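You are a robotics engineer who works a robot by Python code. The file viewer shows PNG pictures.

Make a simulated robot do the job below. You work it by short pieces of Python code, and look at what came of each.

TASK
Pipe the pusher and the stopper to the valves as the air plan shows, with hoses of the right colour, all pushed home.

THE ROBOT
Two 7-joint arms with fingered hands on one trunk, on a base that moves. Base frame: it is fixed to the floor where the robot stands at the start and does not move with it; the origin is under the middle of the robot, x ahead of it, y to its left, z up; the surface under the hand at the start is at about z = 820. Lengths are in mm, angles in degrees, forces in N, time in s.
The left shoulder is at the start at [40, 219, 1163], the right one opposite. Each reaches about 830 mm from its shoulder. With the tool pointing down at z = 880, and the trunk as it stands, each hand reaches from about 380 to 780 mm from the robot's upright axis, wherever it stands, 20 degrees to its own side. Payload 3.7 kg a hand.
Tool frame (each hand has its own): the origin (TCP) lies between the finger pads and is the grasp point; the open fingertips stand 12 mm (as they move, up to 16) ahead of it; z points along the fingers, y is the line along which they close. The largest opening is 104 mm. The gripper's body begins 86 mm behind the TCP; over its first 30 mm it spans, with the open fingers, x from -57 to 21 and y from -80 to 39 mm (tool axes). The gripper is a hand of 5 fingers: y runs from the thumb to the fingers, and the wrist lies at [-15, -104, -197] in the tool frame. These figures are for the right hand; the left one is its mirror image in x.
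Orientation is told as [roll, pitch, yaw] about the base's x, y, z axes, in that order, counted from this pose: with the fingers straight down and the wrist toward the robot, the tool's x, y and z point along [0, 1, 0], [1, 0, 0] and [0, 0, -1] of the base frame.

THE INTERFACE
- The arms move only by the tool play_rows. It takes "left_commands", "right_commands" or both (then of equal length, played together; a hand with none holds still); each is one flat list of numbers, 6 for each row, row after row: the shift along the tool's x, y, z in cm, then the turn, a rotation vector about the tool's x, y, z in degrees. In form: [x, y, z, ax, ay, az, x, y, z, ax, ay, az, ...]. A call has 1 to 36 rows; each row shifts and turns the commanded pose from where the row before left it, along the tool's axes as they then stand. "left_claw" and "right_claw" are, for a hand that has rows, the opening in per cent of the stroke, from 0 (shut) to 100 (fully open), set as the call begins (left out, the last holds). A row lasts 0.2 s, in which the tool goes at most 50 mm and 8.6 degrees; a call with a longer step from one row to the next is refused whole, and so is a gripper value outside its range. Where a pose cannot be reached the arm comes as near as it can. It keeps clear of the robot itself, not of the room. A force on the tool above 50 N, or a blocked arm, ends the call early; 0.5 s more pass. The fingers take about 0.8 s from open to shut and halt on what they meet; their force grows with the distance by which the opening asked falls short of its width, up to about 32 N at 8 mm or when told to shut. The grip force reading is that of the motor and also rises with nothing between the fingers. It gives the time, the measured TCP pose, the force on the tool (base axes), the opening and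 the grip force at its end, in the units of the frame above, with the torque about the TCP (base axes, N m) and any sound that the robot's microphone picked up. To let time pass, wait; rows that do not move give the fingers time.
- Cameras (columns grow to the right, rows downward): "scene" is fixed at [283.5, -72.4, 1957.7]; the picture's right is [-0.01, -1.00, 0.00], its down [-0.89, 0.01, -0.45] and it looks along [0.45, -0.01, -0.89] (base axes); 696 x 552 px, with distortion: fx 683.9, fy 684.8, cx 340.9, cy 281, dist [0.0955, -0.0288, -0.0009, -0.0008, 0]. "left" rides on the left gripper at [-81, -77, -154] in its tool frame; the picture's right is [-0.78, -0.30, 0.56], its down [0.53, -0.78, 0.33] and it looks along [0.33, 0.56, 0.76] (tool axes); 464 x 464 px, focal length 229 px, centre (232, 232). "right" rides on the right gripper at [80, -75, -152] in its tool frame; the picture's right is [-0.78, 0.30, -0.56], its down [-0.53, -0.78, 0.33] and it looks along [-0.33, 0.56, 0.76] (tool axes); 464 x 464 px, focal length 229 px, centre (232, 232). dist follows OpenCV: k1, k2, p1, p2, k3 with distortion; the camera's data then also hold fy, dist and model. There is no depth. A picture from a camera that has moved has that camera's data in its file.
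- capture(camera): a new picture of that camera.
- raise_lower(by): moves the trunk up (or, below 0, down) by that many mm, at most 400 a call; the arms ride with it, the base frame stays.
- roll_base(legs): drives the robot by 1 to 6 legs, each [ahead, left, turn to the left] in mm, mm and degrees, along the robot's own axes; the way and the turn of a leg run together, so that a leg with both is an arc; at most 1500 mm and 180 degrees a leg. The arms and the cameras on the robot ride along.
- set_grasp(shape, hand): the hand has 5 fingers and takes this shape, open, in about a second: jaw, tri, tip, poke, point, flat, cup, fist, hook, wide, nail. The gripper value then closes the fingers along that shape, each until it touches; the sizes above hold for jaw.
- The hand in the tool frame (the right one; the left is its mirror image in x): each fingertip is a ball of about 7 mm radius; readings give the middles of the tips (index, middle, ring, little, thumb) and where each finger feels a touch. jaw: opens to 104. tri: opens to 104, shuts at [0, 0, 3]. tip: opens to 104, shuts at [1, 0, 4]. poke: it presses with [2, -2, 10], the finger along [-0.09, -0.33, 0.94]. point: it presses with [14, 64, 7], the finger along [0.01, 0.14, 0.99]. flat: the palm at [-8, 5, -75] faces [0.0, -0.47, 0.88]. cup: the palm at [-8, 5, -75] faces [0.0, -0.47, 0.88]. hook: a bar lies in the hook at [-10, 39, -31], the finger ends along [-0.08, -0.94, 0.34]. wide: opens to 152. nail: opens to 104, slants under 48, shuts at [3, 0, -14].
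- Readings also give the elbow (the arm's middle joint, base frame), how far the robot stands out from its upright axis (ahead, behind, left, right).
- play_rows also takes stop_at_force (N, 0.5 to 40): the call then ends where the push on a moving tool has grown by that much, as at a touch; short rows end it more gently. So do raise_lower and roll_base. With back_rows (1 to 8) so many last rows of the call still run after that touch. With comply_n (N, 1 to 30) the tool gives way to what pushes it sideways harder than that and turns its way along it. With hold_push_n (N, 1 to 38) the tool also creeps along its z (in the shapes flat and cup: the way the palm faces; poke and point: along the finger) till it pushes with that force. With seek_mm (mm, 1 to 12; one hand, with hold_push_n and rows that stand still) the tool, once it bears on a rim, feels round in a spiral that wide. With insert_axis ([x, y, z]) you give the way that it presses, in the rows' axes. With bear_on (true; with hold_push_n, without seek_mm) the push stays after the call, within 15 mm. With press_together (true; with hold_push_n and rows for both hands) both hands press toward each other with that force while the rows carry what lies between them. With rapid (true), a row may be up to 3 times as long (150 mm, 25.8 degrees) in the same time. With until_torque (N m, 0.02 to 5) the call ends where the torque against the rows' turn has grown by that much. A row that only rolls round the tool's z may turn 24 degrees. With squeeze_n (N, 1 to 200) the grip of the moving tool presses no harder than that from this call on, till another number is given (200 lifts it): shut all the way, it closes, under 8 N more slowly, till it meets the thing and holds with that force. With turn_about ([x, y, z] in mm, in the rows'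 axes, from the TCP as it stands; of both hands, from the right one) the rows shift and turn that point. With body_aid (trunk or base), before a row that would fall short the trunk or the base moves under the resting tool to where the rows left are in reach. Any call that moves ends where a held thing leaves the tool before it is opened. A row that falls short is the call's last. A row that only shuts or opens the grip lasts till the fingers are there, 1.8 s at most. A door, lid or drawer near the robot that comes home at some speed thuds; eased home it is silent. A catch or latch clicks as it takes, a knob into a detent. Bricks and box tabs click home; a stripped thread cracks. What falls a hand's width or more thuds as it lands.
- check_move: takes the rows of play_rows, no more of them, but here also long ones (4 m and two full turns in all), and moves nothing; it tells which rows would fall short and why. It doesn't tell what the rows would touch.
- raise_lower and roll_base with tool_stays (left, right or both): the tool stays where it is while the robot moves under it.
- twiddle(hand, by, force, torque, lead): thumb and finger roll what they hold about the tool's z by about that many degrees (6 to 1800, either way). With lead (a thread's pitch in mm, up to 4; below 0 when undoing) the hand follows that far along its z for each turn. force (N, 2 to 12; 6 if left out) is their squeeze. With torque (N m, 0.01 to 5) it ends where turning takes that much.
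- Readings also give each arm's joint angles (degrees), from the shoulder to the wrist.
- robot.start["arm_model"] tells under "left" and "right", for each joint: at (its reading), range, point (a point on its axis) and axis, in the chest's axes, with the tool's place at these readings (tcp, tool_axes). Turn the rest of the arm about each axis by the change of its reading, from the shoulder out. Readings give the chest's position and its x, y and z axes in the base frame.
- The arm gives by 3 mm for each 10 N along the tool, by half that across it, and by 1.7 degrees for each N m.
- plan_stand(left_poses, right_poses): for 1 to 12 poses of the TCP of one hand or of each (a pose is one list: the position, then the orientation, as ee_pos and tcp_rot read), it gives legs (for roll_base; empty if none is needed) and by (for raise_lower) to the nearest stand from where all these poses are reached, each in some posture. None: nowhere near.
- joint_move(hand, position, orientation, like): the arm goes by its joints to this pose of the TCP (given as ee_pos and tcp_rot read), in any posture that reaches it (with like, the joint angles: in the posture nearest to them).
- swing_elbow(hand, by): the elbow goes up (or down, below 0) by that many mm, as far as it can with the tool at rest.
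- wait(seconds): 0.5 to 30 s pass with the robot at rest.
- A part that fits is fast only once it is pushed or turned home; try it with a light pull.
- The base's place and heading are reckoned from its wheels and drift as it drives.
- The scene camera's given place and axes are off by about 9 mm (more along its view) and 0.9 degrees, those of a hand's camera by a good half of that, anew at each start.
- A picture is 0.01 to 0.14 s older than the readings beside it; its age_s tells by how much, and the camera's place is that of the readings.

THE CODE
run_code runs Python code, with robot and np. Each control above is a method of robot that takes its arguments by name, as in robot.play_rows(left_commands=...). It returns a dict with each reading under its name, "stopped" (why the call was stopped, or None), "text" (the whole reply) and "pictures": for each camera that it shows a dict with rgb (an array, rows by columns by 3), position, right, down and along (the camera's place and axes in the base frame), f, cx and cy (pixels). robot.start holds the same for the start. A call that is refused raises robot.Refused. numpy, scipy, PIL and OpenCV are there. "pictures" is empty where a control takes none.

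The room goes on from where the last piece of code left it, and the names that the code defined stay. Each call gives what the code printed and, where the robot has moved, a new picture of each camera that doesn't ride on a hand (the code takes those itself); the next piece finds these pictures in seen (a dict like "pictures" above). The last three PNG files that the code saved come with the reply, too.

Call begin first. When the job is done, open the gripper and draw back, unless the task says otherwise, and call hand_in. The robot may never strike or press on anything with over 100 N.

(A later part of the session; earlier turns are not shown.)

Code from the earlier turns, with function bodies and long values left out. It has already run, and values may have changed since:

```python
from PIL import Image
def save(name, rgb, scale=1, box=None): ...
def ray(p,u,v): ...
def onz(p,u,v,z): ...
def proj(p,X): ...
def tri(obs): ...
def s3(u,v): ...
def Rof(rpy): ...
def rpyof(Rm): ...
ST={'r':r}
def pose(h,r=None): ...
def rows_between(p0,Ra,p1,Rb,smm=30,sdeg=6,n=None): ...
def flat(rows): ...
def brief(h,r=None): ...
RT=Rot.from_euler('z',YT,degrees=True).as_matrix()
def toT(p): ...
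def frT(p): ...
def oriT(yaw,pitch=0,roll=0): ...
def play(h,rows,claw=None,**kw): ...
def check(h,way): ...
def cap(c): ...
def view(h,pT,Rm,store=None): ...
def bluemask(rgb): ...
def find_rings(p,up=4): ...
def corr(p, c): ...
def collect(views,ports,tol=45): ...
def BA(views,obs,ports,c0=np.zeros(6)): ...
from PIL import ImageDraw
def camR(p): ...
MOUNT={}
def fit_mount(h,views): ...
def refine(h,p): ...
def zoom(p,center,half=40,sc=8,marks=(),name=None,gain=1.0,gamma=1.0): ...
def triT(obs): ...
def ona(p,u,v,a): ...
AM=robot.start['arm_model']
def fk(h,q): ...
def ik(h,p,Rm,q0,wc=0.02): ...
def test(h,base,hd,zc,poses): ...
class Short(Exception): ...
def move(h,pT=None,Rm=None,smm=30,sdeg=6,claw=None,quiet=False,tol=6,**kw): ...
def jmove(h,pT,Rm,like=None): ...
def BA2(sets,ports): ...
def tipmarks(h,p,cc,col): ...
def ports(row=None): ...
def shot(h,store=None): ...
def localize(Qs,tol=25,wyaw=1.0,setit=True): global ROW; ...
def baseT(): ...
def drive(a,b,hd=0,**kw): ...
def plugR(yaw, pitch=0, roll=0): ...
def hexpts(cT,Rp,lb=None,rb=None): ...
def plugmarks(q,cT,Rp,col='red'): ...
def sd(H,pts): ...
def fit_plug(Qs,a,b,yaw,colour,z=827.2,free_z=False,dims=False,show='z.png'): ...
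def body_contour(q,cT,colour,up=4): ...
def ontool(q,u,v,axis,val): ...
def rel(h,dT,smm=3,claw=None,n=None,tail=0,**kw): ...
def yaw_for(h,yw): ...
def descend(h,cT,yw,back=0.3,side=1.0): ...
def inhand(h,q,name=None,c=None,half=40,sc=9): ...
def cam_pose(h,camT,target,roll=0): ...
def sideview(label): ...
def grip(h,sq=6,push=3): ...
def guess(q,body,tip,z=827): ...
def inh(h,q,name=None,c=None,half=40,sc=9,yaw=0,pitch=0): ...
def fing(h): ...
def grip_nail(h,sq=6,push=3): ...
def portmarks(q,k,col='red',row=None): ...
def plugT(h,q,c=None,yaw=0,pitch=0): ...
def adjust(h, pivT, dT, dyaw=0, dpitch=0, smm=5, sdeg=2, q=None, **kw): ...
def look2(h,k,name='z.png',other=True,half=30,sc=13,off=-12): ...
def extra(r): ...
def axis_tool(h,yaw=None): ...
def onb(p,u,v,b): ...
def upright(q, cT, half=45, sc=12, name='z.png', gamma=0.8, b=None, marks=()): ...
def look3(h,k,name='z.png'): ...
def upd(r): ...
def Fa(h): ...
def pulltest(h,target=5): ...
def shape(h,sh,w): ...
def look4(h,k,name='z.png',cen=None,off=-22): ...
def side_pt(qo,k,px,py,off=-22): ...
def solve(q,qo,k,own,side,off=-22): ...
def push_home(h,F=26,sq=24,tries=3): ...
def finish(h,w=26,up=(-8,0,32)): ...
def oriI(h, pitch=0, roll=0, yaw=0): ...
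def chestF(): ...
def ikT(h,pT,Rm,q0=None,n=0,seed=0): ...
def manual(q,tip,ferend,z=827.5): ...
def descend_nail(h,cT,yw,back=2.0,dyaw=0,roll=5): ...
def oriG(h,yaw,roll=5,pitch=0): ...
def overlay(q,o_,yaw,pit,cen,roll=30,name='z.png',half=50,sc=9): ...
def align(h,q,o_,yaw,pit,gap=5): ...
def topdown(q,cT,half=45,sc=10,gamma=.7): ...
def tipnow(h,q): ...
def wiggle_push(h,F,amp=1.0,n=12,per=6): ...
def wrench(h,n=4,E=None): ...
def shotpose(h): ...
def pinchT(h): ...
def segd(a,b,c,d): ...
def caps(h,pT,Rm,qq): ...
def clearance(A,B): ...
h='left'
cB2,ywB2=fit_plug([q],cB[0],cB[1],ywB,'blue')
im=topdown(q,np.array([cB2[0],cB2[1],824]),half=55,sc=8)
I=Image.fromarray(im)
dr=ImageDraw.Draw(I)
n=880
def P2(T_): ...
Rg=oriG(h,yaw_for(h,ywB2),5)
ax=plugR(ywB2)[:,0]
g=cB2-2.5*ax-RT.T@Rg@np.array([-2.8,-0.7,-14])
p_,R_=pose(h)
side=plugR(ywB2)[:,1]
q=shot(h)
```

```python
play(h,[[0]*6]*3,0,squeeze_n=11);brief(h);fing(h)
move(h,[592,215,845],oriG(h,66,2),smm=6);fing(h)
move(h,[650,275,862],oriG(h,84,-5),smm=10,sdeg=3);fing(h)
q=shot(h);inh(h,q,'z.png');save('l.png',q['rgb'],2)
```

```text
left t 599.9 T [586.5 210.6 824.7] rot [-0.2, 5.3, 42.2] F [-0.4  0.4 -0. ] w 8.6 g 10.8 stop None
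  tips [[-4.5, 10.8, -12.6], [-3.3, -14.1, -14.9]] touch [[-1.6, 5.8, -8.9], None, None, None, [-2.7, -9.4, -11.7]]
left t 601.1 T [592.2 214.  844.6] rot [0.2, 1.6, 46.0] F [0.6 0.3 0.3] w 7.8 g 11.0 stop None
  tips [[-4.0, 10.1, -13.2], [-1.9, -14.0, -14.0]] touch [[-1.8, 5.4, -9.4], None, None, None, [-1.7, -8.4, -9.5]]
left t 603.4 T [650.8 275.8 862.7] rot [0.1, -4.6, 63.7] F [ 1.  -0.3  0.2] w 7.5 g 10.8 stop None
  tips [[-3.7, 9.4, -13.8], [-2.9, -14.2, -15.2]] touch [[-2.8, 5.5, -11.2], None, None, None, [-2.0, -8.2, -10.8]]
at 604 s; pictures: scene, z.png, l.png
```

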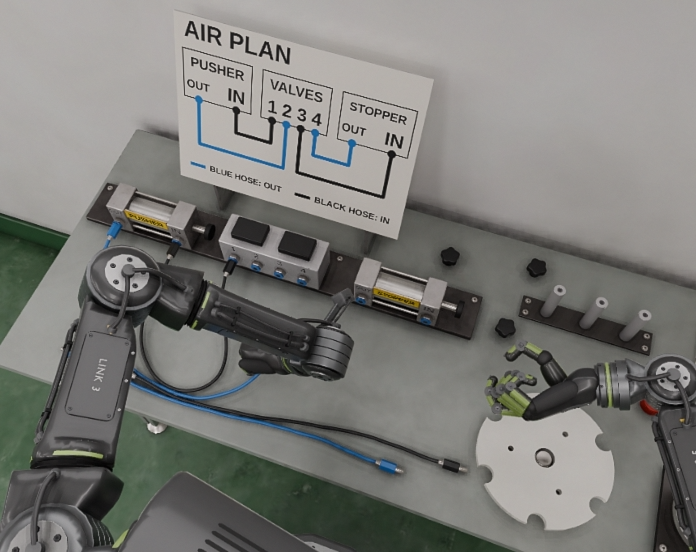

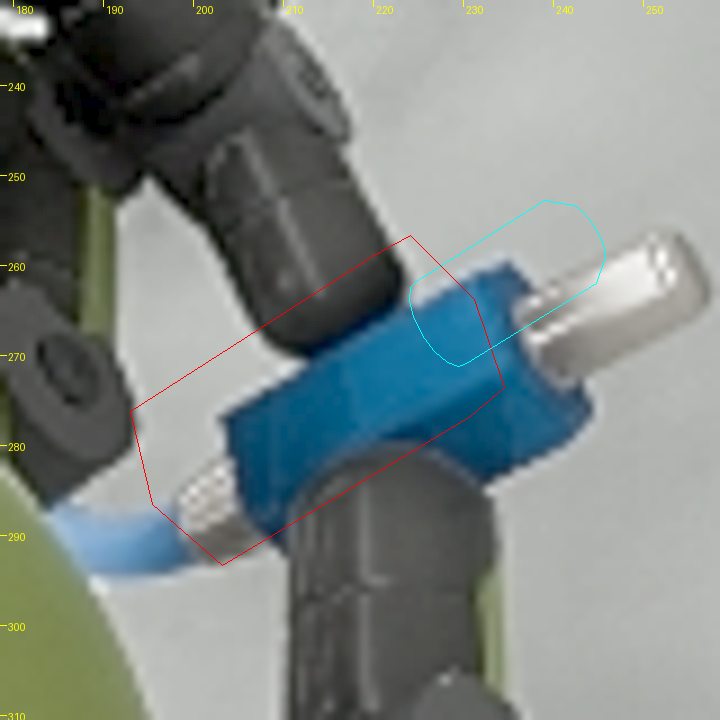

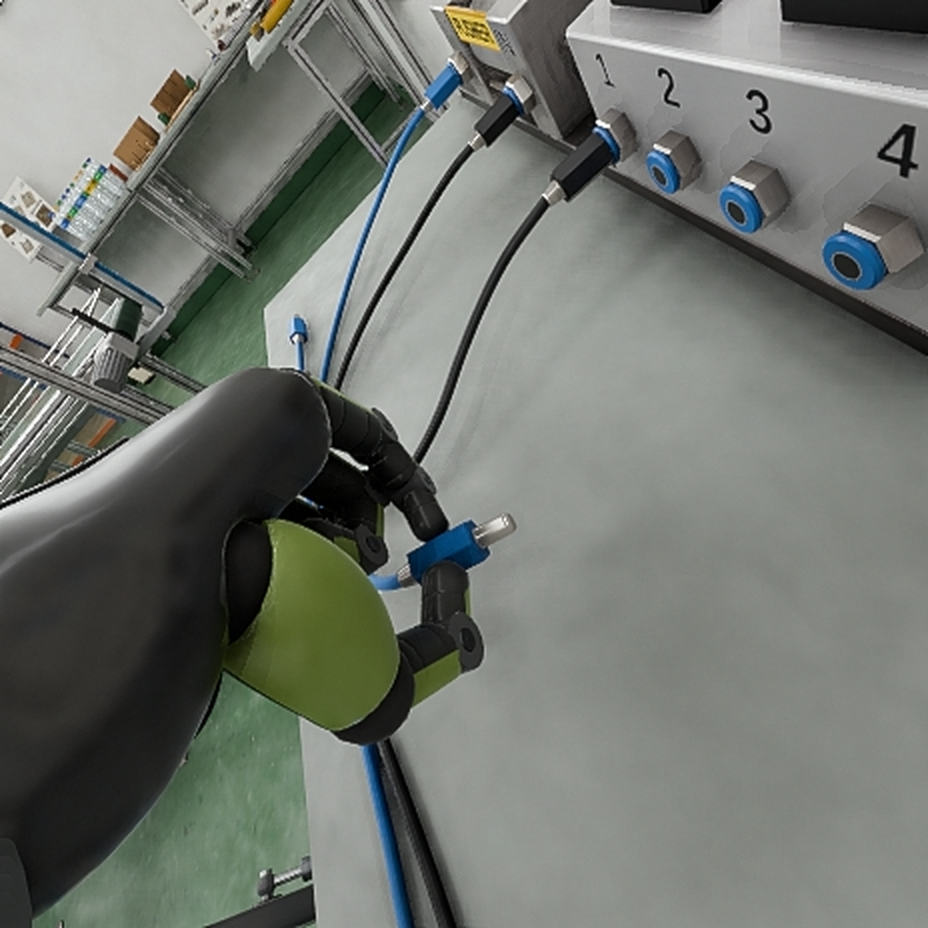

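```python
Rg=oriG(h,90,-16)
def tcp_for(h,pin,Rg,z=-12):
    s=1 if h=='right' else -1
    return np.array(pin,float)-RT.T@Rg@np.array([2.5*s,-1.5,z])
P_=ports()['2']
t1=tcp_for(h,P_+[-75,-12,4],Rg);t2=tcp_for(h,P_+[-48,0,0],Rg)
print(t1,t2,[ (round(m),np.round(qq)) for m,qq,e in ikT(h,t2,Rg)])
move(h,t1,Rg,smm=10,sdeg=3);fing(h)
q=shot(h);a=inh(h,q)
move(h,t2,Rg,smm=5,stop_at_force=3);fing(h)
q=shot(h);b=inh(h,q);Image.fromarray(np.hstack([a,b])).save('z.png');save('l.png',q['rgb'],2)
print(ST['r'][h+'_joint angles'])
```

```text
[727.48 356.69 856.5 ] [754.48 368.69 852.5 ] [(12, array([  87.,   17., -122.,   72.,   69., -103.,  149.]))]
left t 606.6 T [726.8 356.3 857.1] rot [0.1, -16.2, 69.9] F [ 0.  -0.1  0.5] w 7.5 g 10.4 stop None
  tips [[-3.7, 9.4, -13.8], [-1.7, -14.2, -14.9]] touch [[-2.1, 5.5, -9.6], None, None, None, [-2.5, -9.3, -9.8]]
left t 609.4 T [755.1 369.2 852.5] rot [0.0, -16.1, 69.9] F [-0.3 -0.2  0. ] w 7.4 g 10.7 stop None
  tips [[-2.3, 9.7, -13.4], [-2.8, -14.0, -14.4]] touch [[-1.7, 4.7, -10.4], None, None, None, [-1.8, -9.4, -10.2]]
[87.1, 17.7, -121.7, 73.4, 69.0, -103.8, 150.0]
at 610 s; pictures: scene, z.png, l.png
```

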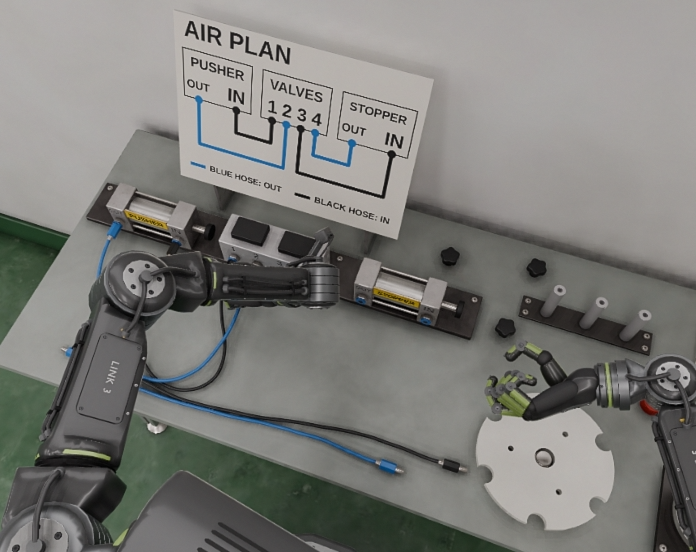

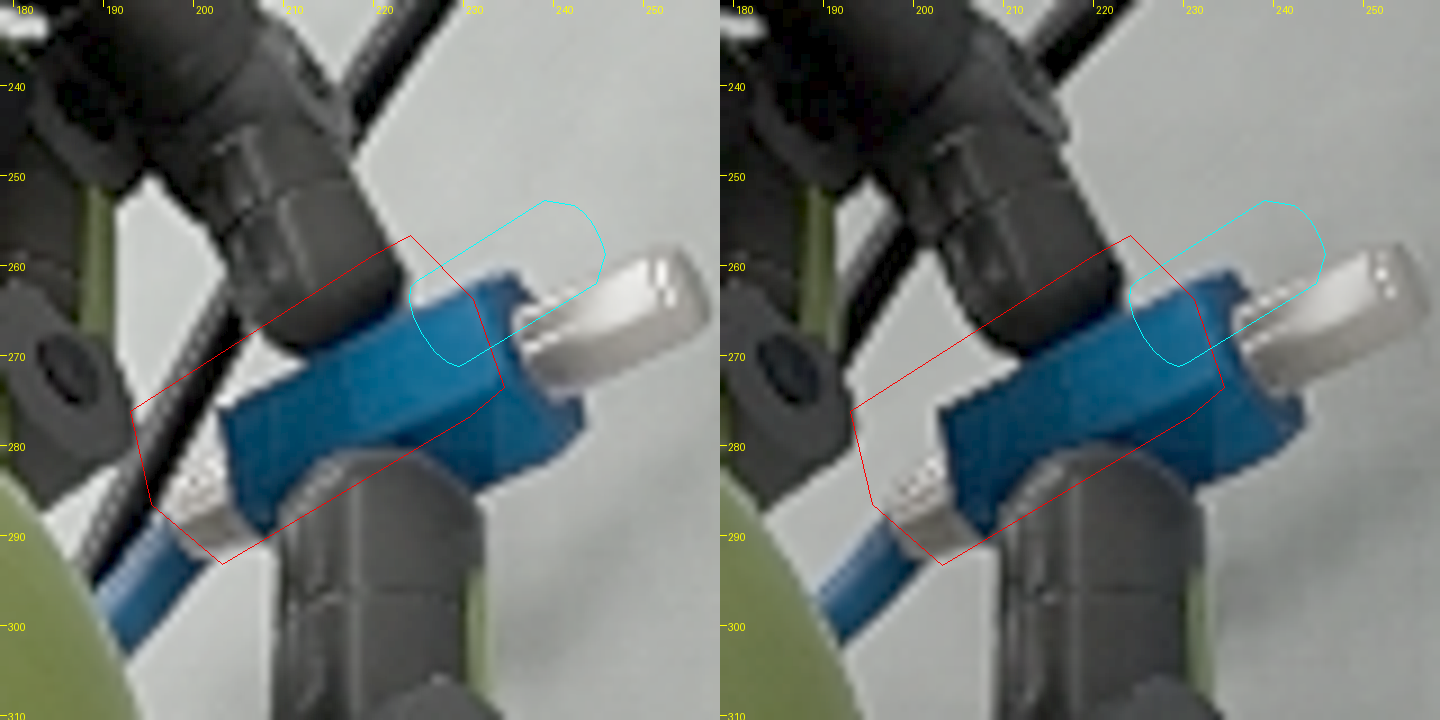

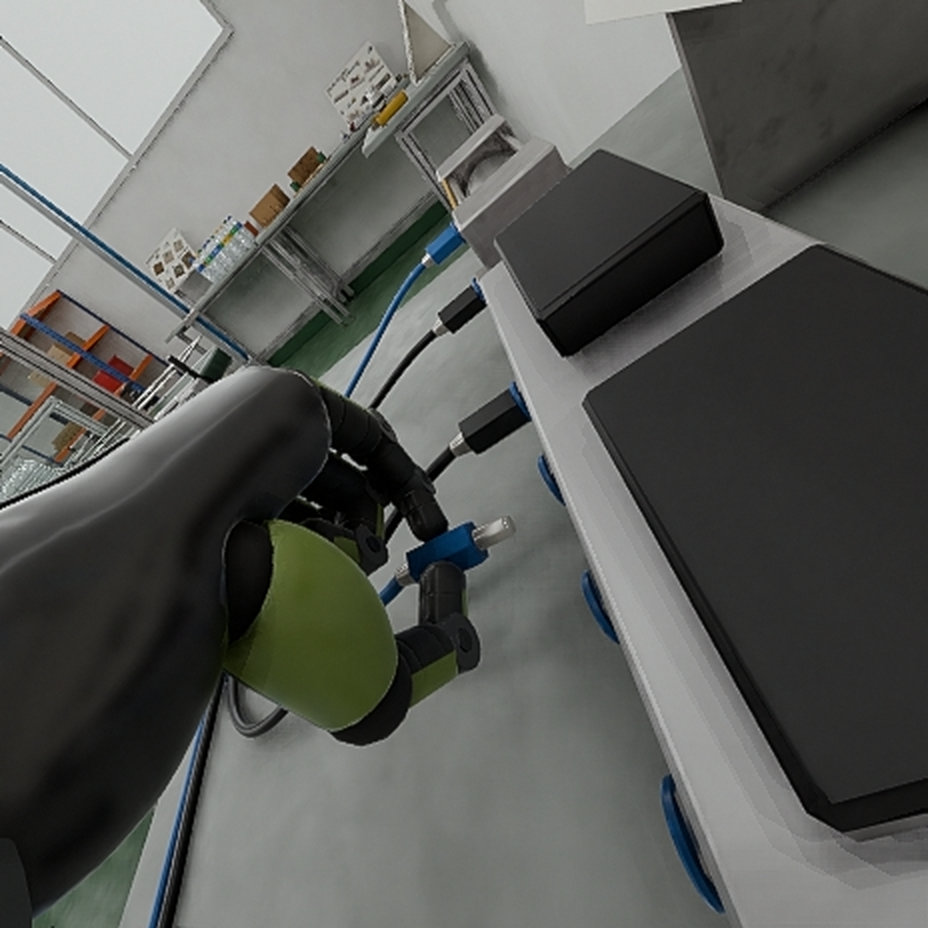

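```python
pl,Rl=pose('left');ql=np.array(ST['r']['left_joint angles'])
A0=caps('left',toT(pl),Rl,ql);A1=caps('left',toT(pl)+[36,0,0],Rl,ql)
print('left cam',toT(q['position']))
P_=ports()['2']
for camT,tg,ro in [([778,60,900],[500,400,910],-165),([778,70,900],[530,400,910],-165),([778,80,900],[550,400,900],-165),([775,40,895],[560,400,900],-165),([775,20,895],[600,400,900],-165),([775,0,895],[620,400,900],-165),([775,0,895],[620,400,900],-150),([775,-20,895],[640,400,900],-150)]:
    pT,Rv=cam_pose('right',np.array(camT,float),tg,ro)
    s=ikT('right',pT,Rv)
    if not s: print(camT,'no ik');continue
    B=caps('right',pT,Rv,s[0][1])
    Rm_,t_=MOUNT['right'];C=Rv@Rm_;X=C.T@(frT(P_)-frT(camT))
    low=min(min(a[2],b[2])-r for a,b,r in B[1:])
    print(camT,tg,ro,'tcp',np.round(pT),'m',round(s[0][0]),np.round(s[0][1]),'clear',round(clearance(A0,B)),round(clearance(A1,B)),'px',np.round(232+229*X[:2]/X[2]),'depth',round(X[2]),'low',round(low))
print(ST['r']['right_joint angles'],toT(pose('right')[0]))
```

```text
left cam [835.2  263.42 968.24]
[778, 60, 900] [500, 400, 910] -165 tcp [669. 207. 938.] m 43 [ 59.  20. -79.  69. -38.  68. -47.] clear 8 9 px [  4. 248.] depth 217 low 875
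[778, 70, 900] [530, 400, 910] -165 tcp [675. 221. 938.] m 42 [ 58.  19. -77.  69. -40.  65. -45.] clear -1 1 px [ 19. 244.] depth 218 low 875
[778, 80, 900] [550, 400, 900] -165 tcp [678. 234. 933.] m 41 [ 60.  18. -80.  69. -39.  61. -45.] clear -6 -2 px [ 30. 246.] depth 216 low 875
[775, 40, 895] [560, 400, 900] -165 tcp [688. 201. 931.] m 46 [ 55.  23. -73.  73. -44.  61. -43.] clear 11 11 px [ 62. 246.] depth 262 low 870
[775, 20, 895] [600, 400, 900] -165 tcp [706. 190. 931.] m 49 [ 56.  26. -76.  75. -41.  54. -43.] clear 15 15 px [ 99. 240.] depth 299 low 870
[775, 0, 895] [620, 400, 900] -165 tcp [717. 174. 931.] m 50 [ 53.  27. -71.  77. -45.  53. -40.] clear 26 26 px [118. 237.] depth 328 low 870
[775, 0, 895] [620, 400, 900] -150 tcp [725. 177. 927.] m 48 [ 56.  25. -71.  72. -46.  59. -24.] clear 27 27 px [123. 266.] depth 328 low 870
[775, -20, 895] [640, 400, 900] -150 tcp [735. 159. 927.] m 50 [ 55.  27. -69.  74. -48.  58. -22.] clear 35 35 px [139. 259.] depth 356 low 870
[61.2, 59.9, -63.0, 86.7, -33.1, 81.2, -12.4] [ 690.48  -70.28 1039.1 ]
at 610 s; pictures: none, as the robot has not moved
```

```python
VP2,VR2=cam_pose('right',np.array([775,12,895.]),[600,400,900],-160)
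s=ikT('right',VP2,VR2);B=caps('right',VP2,VR2,s[0][1]);print(VP2,clearance(A0,B),clearance(A1,B))
check('right',[(VP2+[0,-110,40],VR2),(VP2,VR2)])
move('right',VP2+[0,-110,40],VR2,smm=25)
r=move('right',VP2,VR2,smm=5,stop_at_force=3)
q,qo=look4('left','2');save('r.png',qo['rgb'],2)
```

```text
[710.11 183.46 929.76] 19.31905094282493 19.31905094282493
every row is in reach
right fingertips at the last pose, as now bent (base frame): [[711.0, -70.0, 914.0], [701.0, -106.0, 933.0], [688.0, -110.0, 947.0], [679.0, -113.0, 955.0], [735.0, -92.0, 940.0]]
right t 611.8 T [709.9  75.5 971. ] rot [-99.8, 38.6, 138.3] F [ 0.5 -0.3  0.1] w 28.2 g 0.0 stop None
right t 617.8 T [710.5 182.7 930.1] rot [-99.7, 38.6, 138.3] F [-0.4 -0.6  0.3] w 28.2 g 0.0 stop None
left t 618.3 T [754.2 370.  852.3] rot [0.0, -16.1, 70.0] F [-0.1 -0.   0.1] w 7.1 g 11.0 stop None
  tips [[-2.3, 9.7, -13.4], [-4.1, -13.8, -14.6]] touch [[-2.7, 5.1, -10.0], None, None, None, [-3.0, -9.2, -9.7]]
at 618 s; pictures: scene, z.png, r.png
```

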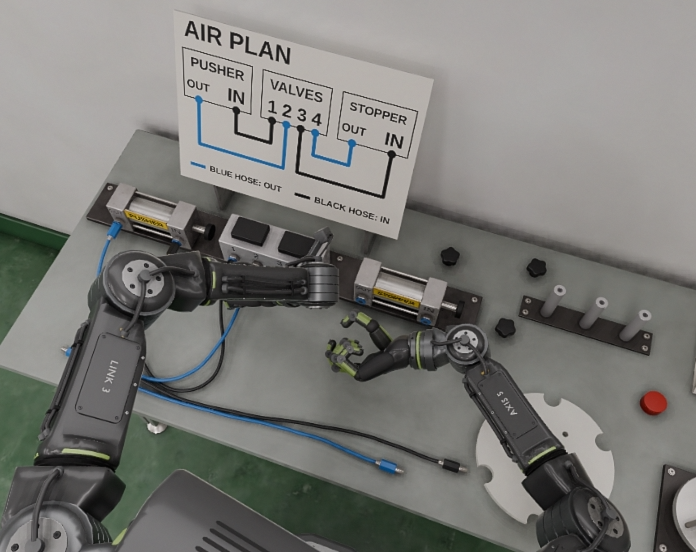

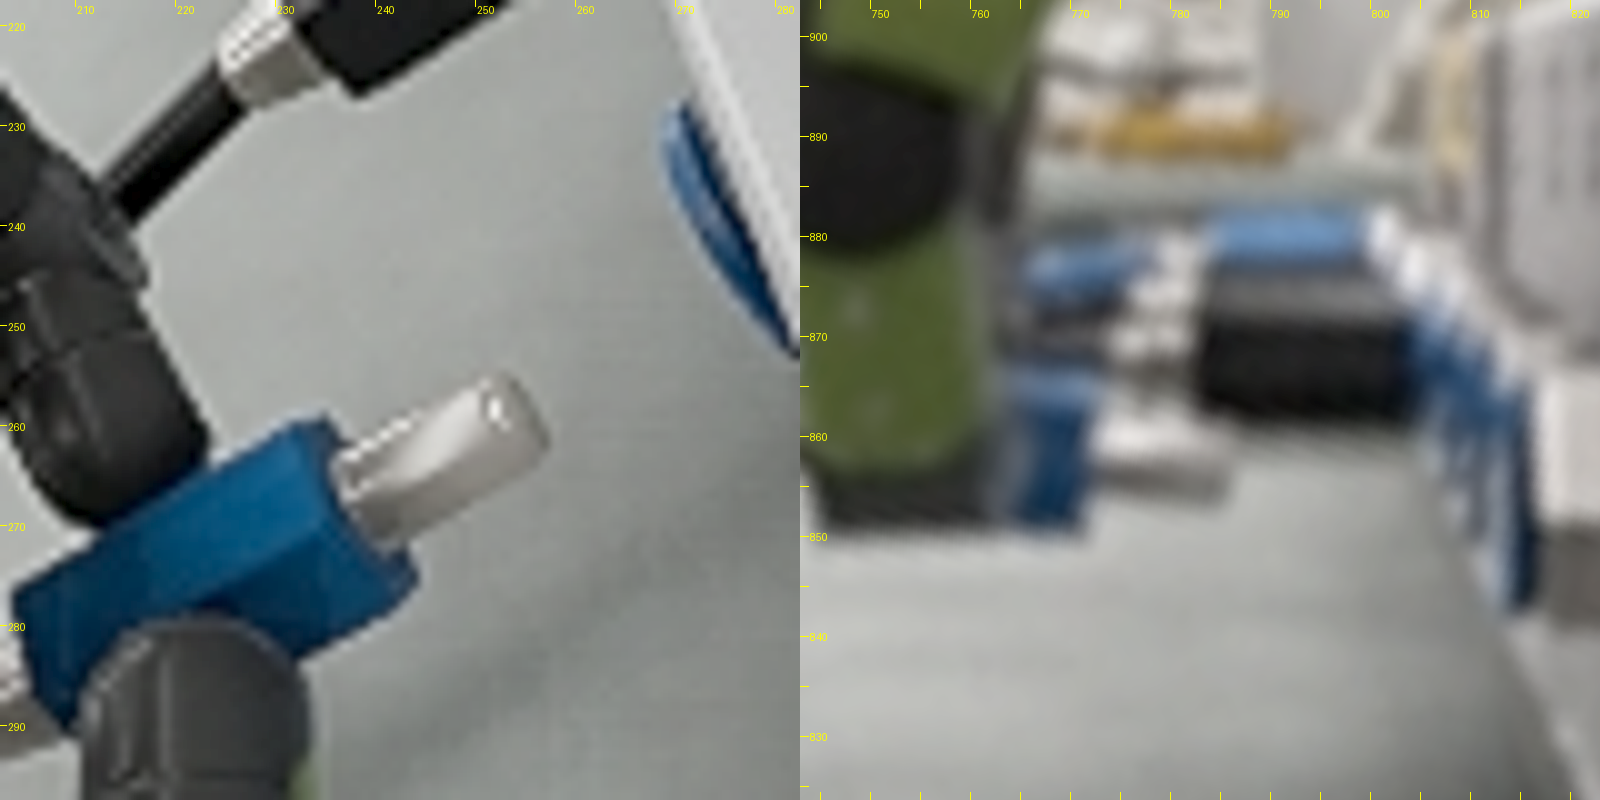

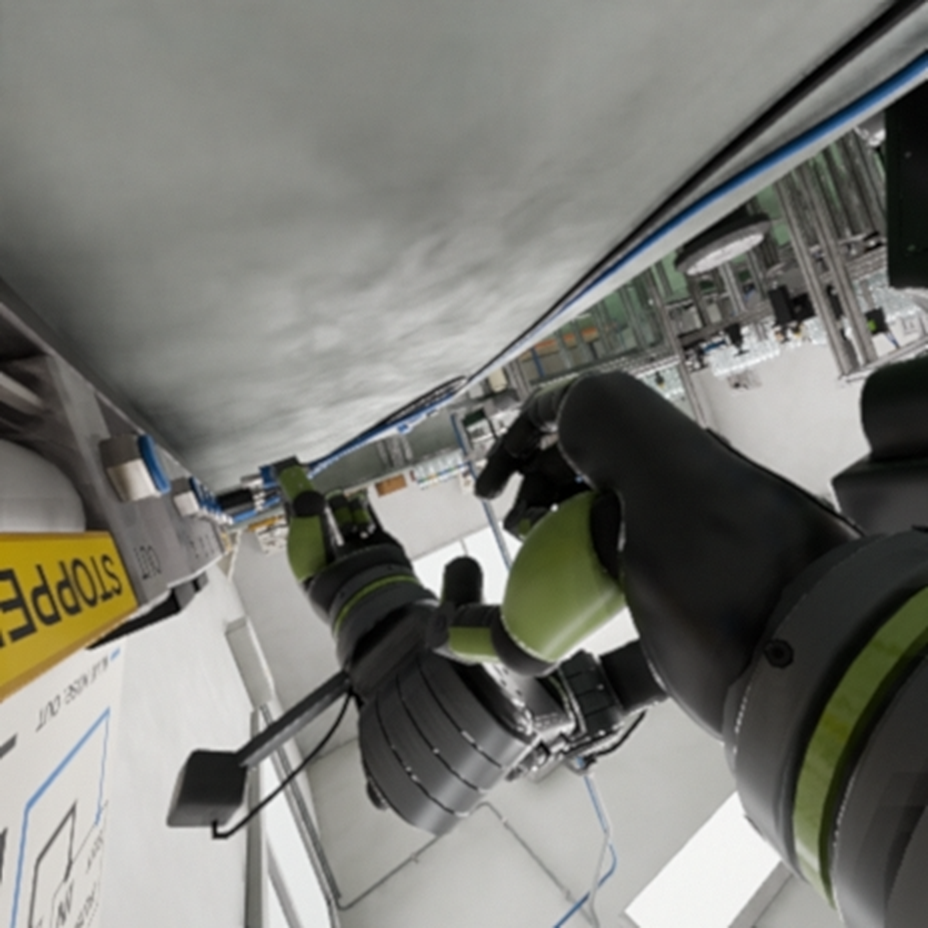

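```python
move('right',VP2+[0,-110,30],VR2,smm=20)
h='left'
move(h,[712,352,856],oriG(h,90,-14),smm=8);fing(h)
move(h,[690,322,845],oriG(h,88,4),smm=6,sdeg=3);fing(h)
r=rel(h,[0,0,-18],smm=3,stop_at_force=2)
if not r['stopped']: r=rel(h,[0,0,-9],smm=1,stop_at_force=1.5)
fing(h)
q=shot(h);inh(h,q,'z.png');print(toT(q['tcp']))
```

```text
right t 620.5 T [707.8  74.7 959.2] rot [-99.8, 38.6, 138.3] F [ 0.2  0.3 -0.8] w 28.2 g 0.0 stop None
left t 622.2 T [712.5 351.9 856.7] rot [0.1, -13.9, 70.3] F [ 0.8 -0.4 -0.5] w 7.0 g 10.8 stop None
  tips [[-2.3, 9.7, -13.4], [-4.1, -13.8, -14.6]] touch [[-2.4, 5.5, -11.0], None, None, None, [-3.0, -8.9, -9.8]]
left t 624.2 T [690.6 322.9 846.4] rot [0.1, 4.0, 68.1] F [-0.7 -1.4  0.8] w 7.0 g 11.1 stop None
  tips [[-2.3, 9.7, -13.4], [-3.3, -15.0, -14.3]] touch [[-2.3, 6.5, -10.5], None, None, None, [-2.7, -9.0, -9.0]]
left t 625.8 T [691.  323.3 827.2] rot [0.1, 3.9, 68.1] F [ 0.8 -0.8  0.5] w 7.0 g 10.9 stop None
left t 627.9 T [690.3 323.2 821.7] rot [0.0, 4.1, 68.1] F [ 0.2 -0.2 -1. ] w 7.5 g 10.8 stop stopped in row 8 (left hand): the force on the tool changed by as much as was asked; the commanded pose now lies on the row's line, as far along as the tool got
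  tips [[-2.7, 9.8, -14.4], [-3.3, -15.0, -14.3]] touch [[-3.0, 5.1, -11.1], None, None, None, [-3.5, -8.8, -8.9]]
[689.53 324.26 820.38]
at 628 s; pictures: scene, z.png
```

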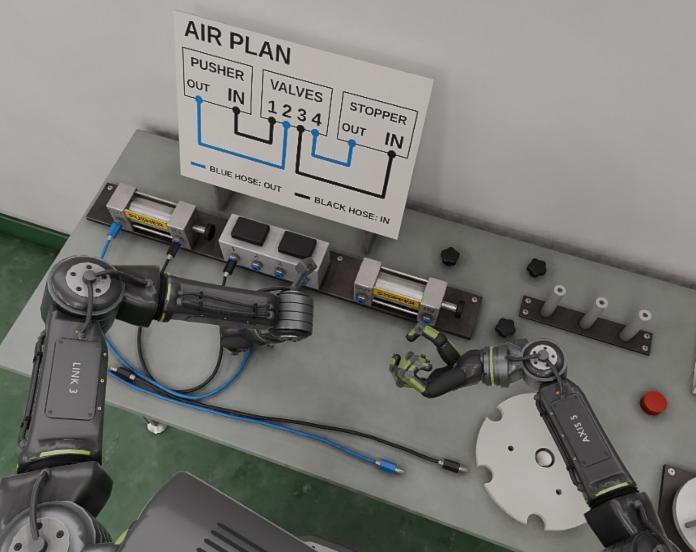

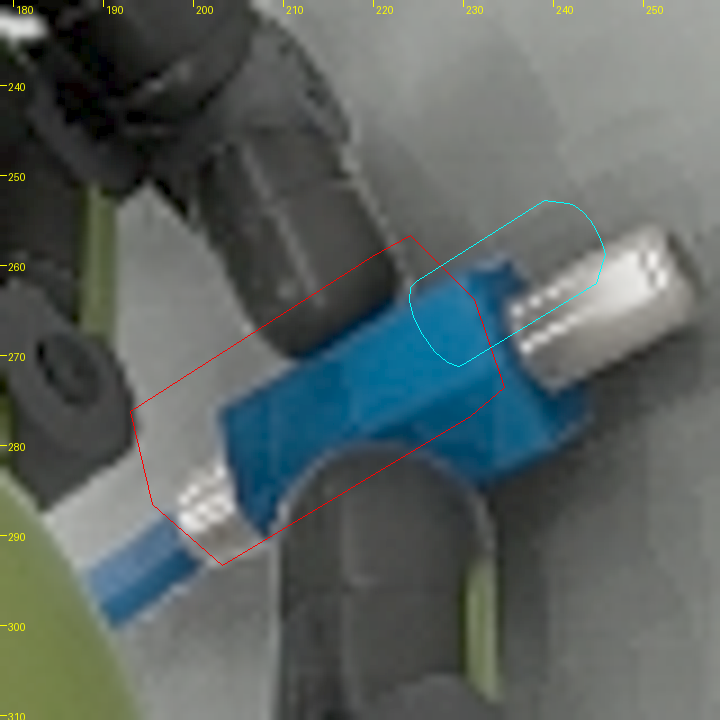

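```python
play(h,[[0]*6]*4,21);brief(h);fing(h)
q=shot(h);a=inh(h,q)
r=rel(h,[0,0,-11],smm=1,stop_at_force=3);fing(h)
q=shot(h);b=inh(h,q);Image.fromarray(np.hstack([a,b])).save('z.png');print(toT(q['tcp']))
```

```text
left t 630.1 T [690.1 323.2 821.9] rot [0.0, 4.1, 68.1] F [-0.  -0.   0.1] w 21.9 g 0.0 stop None
  tips [[-2.0, 17.9, -13.3], [-2.5, -19.5, -14.7]] touch [None, None, None, None, [-0.8, -12.3, -7.4]]
left t 633.1 T [689.  322.2 814.6] rot [0.0, 4.0, 68.1] F [-0.4 -0.9  1.2] w 22.0 g 0.0 stop stopped in row 10 (left hand): the force on the tool changed by as much as was asked; the commanded pose now lies on the row's line, as far along as the tool got
  tips [[-1.9, 18.0, -13.7], [-2.5, -19.5, -14.7]] touch [[-4.0, 22.5, -6.7], None, None, None, None]
[691.13 325.47 815.56]
at 634 s; pictures: scene, z.png
```

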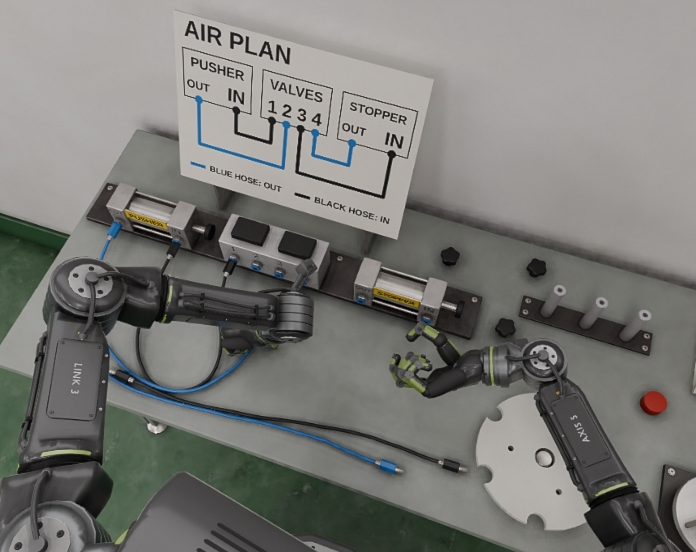

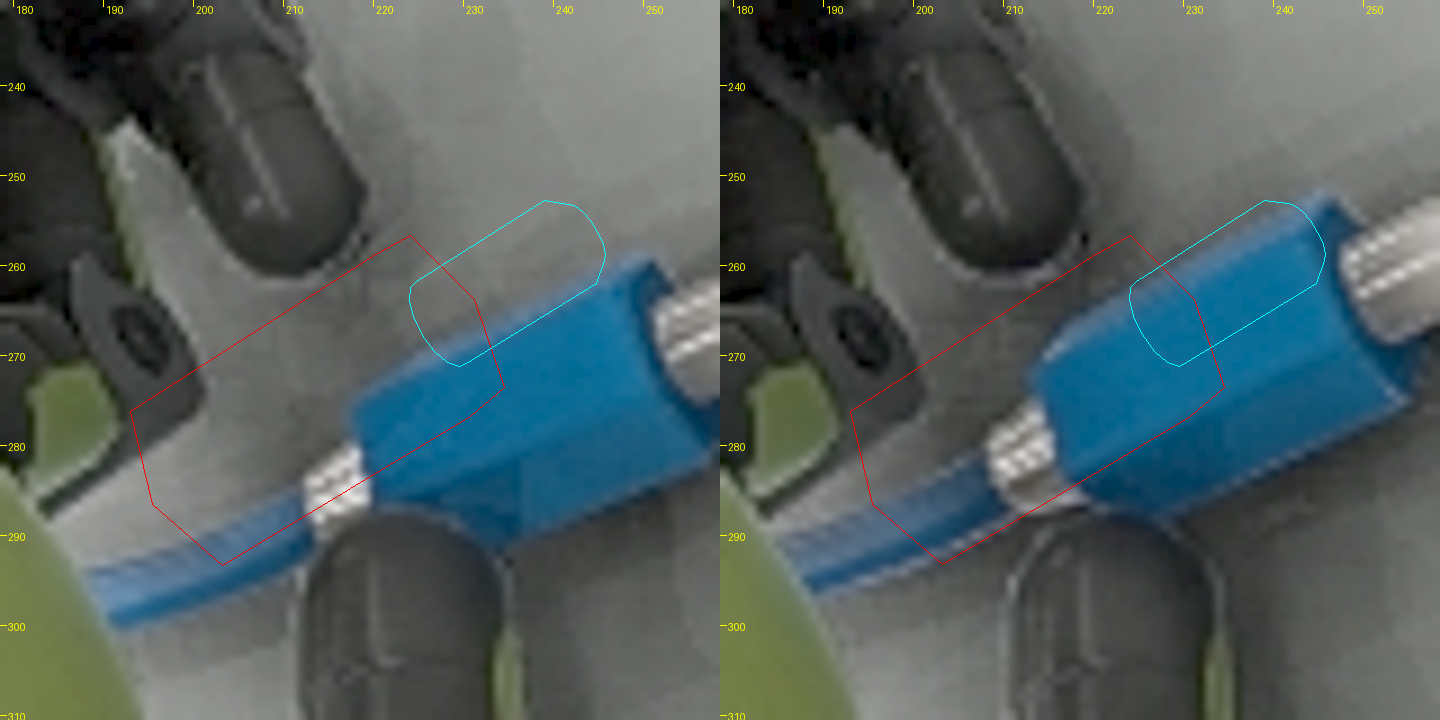

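```python
rel(h,[0,0,2],smm=1)
play(h,[[0]*6]*4,27);q=shot(h)
c_,y_=fit_plug([q],700,320,-2,'blue',show=None)
print('pinch',toT(q['tcp']+q['R']@np.array([-2.5,-0.7,-14])))
zoom(q,(236,265),45,9,plugmarks(q,c_,plugR(y_)),'z.png',gamma=.6);fing(h)
```

```text
left t 634.4 T [690.9 322.4 816. ] rot [0.0, 4.0, 68.1] F [-0.1 -0.3 -0.4] w 20.9 g 0.1 stop None
plug a,b,yaw,z,L,R,pitch [708.36 317.99  -7.53 827.2   24.96   8.55  -0.  ] rms 0.4
pinch [692.82 323.68 829.38]
  tips [[-1.9, 22.2, -12.4], [-2.3, -22.5, -14.6]] touch None
at 636 s; pictures: scene, z.png
```

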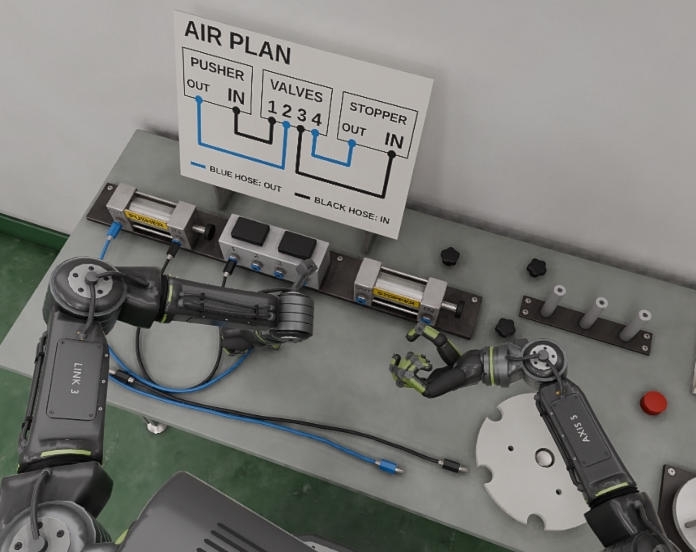

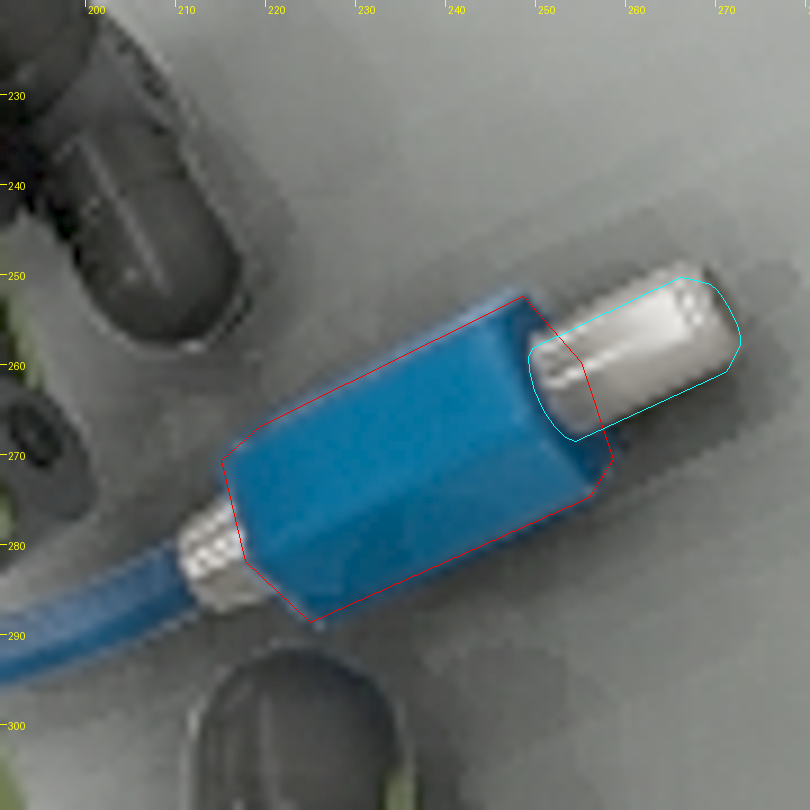

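```python
pin=toT(q['tcp']+q['R']@np.array([-2.5,-0.7,-14]))
tg=c_-2.5*plugR(y_)[:,0]
r=adjust(h,pin,[tg[0]-pin[0],tg[1]-pin[1],1],dyaw=y_+2,q=q,smm=3)
r=rel(h,[0,0,-7],smm=1,stop_at_force=3);fing(h)
q=shot(h);print('pinch',toT(q['tcp']+q['R']@np.array([-2.5,-0.7,-14])),tg)
inh(h,q,'y.png')
grip_nail(h,sq=6,push=3)
```

```text
left t 637.4 T [704.  318.4 818.1] rot [0.1, 3.8, 62.6] F [0.  0.8 1. ] w 27.6 g 0.0 stop None
left t 639.2 T [703.7 318.3 813.8] rot [0.1, 3.5, 62.4] F [0.7 0.8 1.1] w 27.6 g 0.0 stop stopped in row 6 (left hand): the force on the tool changed by as much as was asked; the commanded pose now lies on the row's line, as far along as the tool got
  tips [[-2.0, 21.8, -14.5], [-2.3, -22.5, -14.6]] touch [[-6.0, 17.7, -7.6], None, None, None, None]
pinch [706.2  319.54 826.39] [705.88 318.32 827.2 ]
left t 642.6 T [703.4 317.8 813.3] rot [0.0, 3.6, 62.5] F [ 0.  -0.6  3.1] w 12.1 g 5.7 stop None
  tips [[-4.7, 11.9, -14.0], [-3.0, -13.6, -15.8]] touch [[-3.6, 7.9, -16.2], None, None, None, [-3.1, -9.4, -14.8]]
left t 643.5 T [703.4 317.8 813.3] rot [0.0, 3.6, 62.5] F [ 0.2 -0.8  3.1] w 12.1 g 5.7 stop None
  tips [[-3.8, 11.6, -13.5], [-3.0, -13.6, -15.8]] touch [[-2.4, 8.0, -15.7], None, None, None, [-3.0, -9.5, -14.7]]
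left t 644.9 T [703.2 318.1 821.6] rot [0.1, 3.6, 62.5] F [-0.4 -0.9  0.1] w 11.7 g 6.3 stop None
  tips [[-2.8, 11.7, -14.5], [-4.2, -14.6, -15.3]] touch [[-3.2, 6.3, -15.6], None, None, None, [-4.6, -9.0, -14.3]]
at 645 s; pictures: scene, y.png, z.png
```

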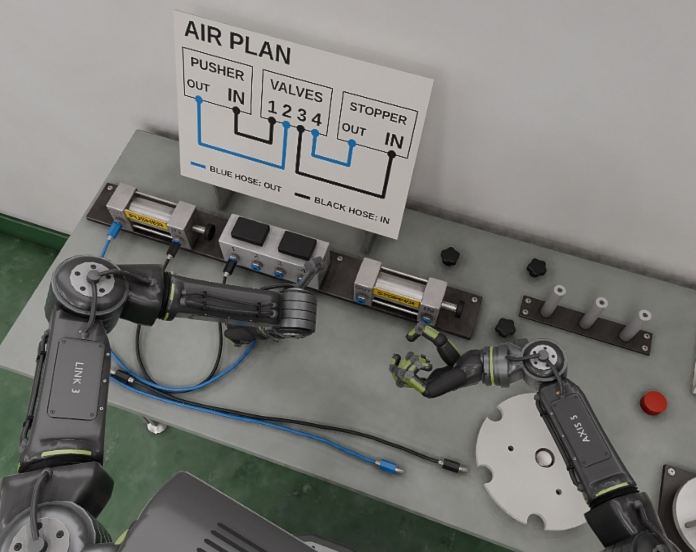

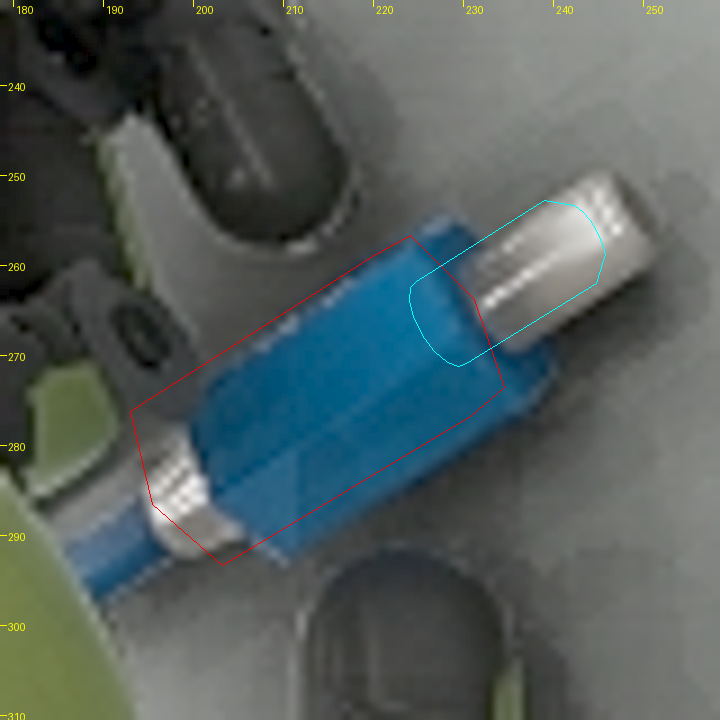

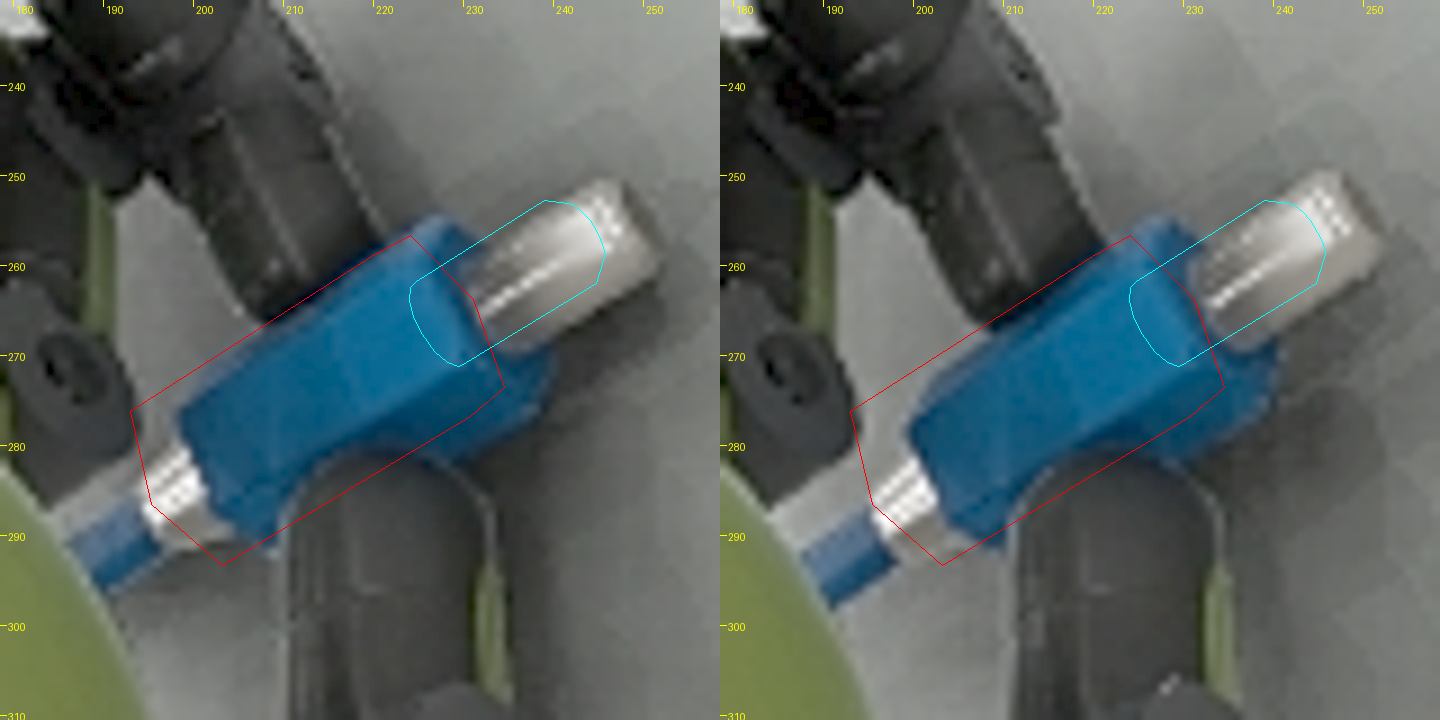

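```python
rel(h,[0,0,-4],smm=2)
ims=[]
for sq in (11,16):
    play(h,[[0]*6]*6,0,squeeze_n=sq);brief(h);fing(h)
    q=shot(h);ims.append(inh(h,q));brief(h);fing(h)
Image.fromarray(np.hstack(ims)).save('z.png')
```

```text
left t 646.1 T [704.2 317.2 817.5] rot [0.1, 3.7, 62.4] F [-0.8  0.  -0.3] w 11.7 g 5.8 stop None
left t 647.4 T [704.4 317.2 817.8] rot [0.1, 3.7, 62.4] F [ 0.3  0.1 -0.5] w 9.5 g 11.2 stop None
  tips [[-5.5, 10.8, -13.8], [-2.5, -13.7, -15.0]] touch [[-3.9, 6.7, -14.8], None, None, None, [-3.7, -9.5, -12.6]]
left t 647.9 T [704.4 317.2 817.7] rot [0.0, 3.7, 62.5] F [ 0.2 -0.4  0.2] w 9.5 g 10.6 stop None
  tips [[-5.5, 10.8, -13.8], [-2.5, -13.7, -15.0]] touch [[-3.8, 6.0, -14.7], None, None, None, [-3.5, -9.3, -13.2]]
left t 649.3 T [704.3 317.2 817.7] rot [0.1, 3.7, 62.4] F [ 0.2 -0.1 -0. ] w 9.0 g 15.9 stop None
  tips [[-3.2, 10.2, -14.0], [-2.5, -13.7, -15.0]] touch [[-2.1, 6.0, -13.5], None, None, None, [-2.6, -8.5, -14.0]]
left t 649.8 T [704.3 317.2 817.7] rot [0.1, 3.7, 62.4] F [ 0.3 -0.1  0.1] w 9.0 g 16.4 stop None
  tips [[-3.2, 10.2, -14.0], [-2.5, -13.7, -15.0]] touch [[-2.4, 6.2, -14.0], None, None, None, [-3.2, -8.9, -14.5]]
at 650 s; pictures: scene, z.png
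```

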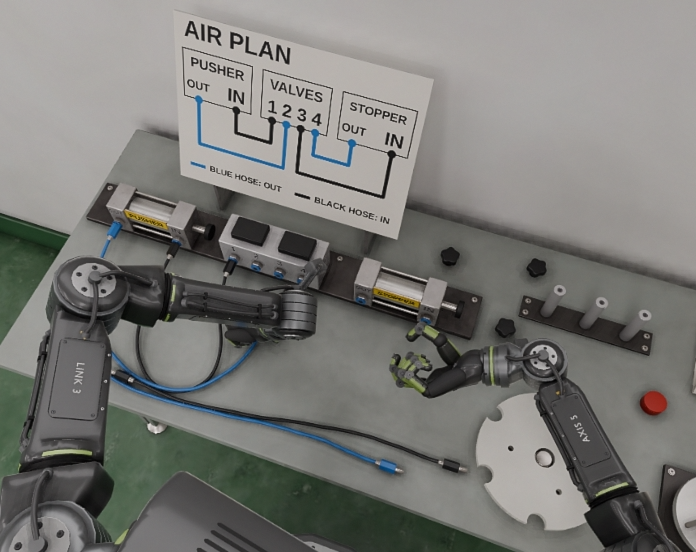

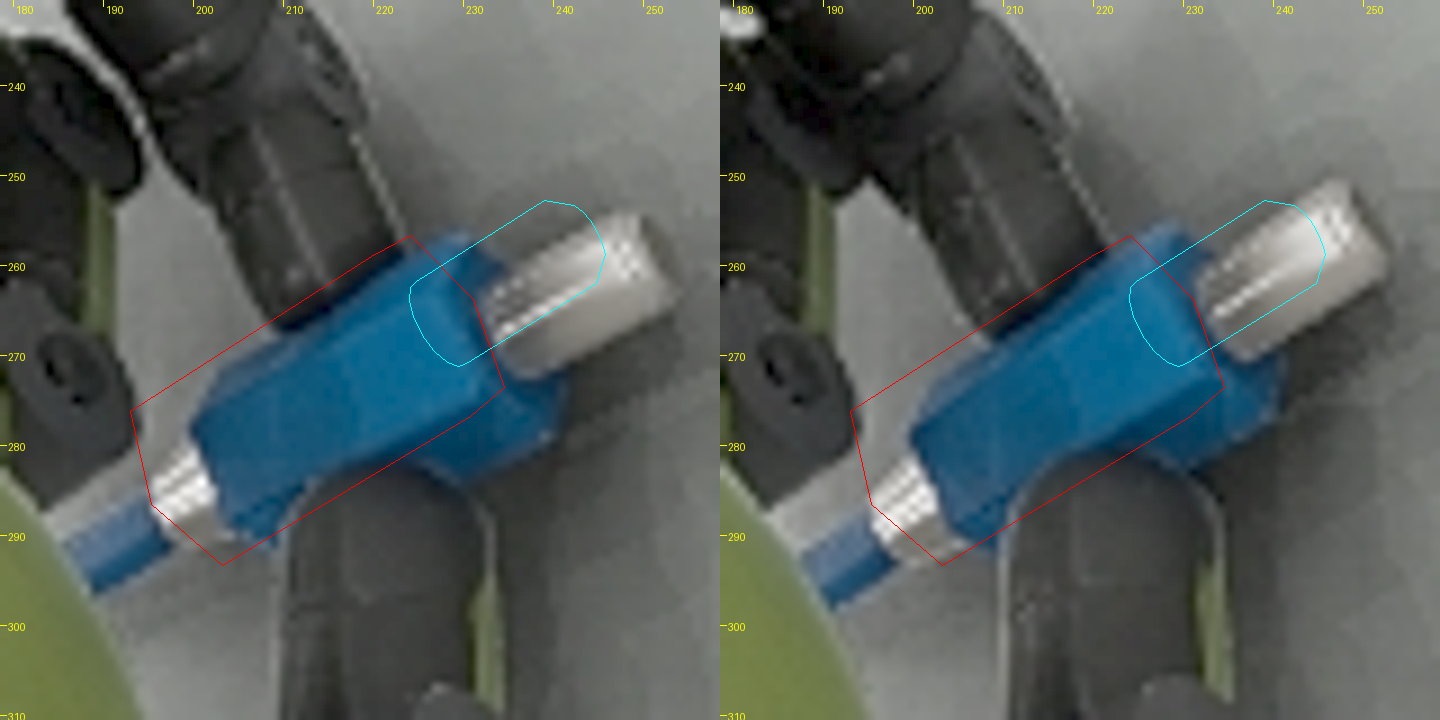

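```python
Rg=oriG(h,90,-16);P_=ports()['2']
move(h,[705,322,845],oriG(h,85,0),smm=6,sdeg=3)
move(h,tcp_for(h,P_+[-75,-10,3],Rg,-14),Rg,smm=8,sdeg=3);fing(h)
move(h,tcp_for(h,P_+[-46,0,0],Rg,-14),Rg,smm=5,stop_at_force=3);fing(h)
r=move('right',VP2,VR2,smm=8,stop_at_force=3)
q,qo=look4('left','2')
```

```text
left t 651.2 T [704.6 323.6 846.1] rot [-0.1, 0.2, 65.1] F [ 0.3 -0.1 -0.5] w 9.0 g 16.0 stop None
left t 652.8 T [728.  357.9 853.3] rot [0.3, -16.0, 69.6] F [ 0.8 -0.1  0.3] w 9.0 g 16.3 stop None
  tips [[-3.2, 10.2, -14.0], [-3.1, -14.2, -14.3]] touch [[-3.0, 5.6, -13.7], None, None, None, [-2.6, -8.5, -14.1]]
left t 654.6 T [755.3 370.  851.3] rot [0.0, -16.0, 70.3] F [ 0.1  0.6 -0.1] w 9.0 g 16.0 stop None
  tips [[-3.2, 10.2, -14.0], [-3.1, -14.2, -14.3]] touch [[-3.3, 6.4, -14.5], None, None, None, [-3.0, -8.9, -14.0]]
right t 659.6 T [711.3 184.3 928.7] rot [-99.7, 38.6, 138.3] F [ 0.5 -0.   0.4] w 28.2 g 0.1 stop None
left t 660.1 T [755.2 370.4 851.3] rot [-0.1, -16.0, 70.3] F [ 0.1  0.  -0.2] w 9.0 g 16.1 stop None
  tips [[-3.2, 10.2, -14.0], [-2.5, -14.1, -14.8]] touch [[-3.8, 6.3, -13.9], None, None, None, [-3.0, -9.2, -14.0]]
at 660 s; pictures: scene, z.png
```

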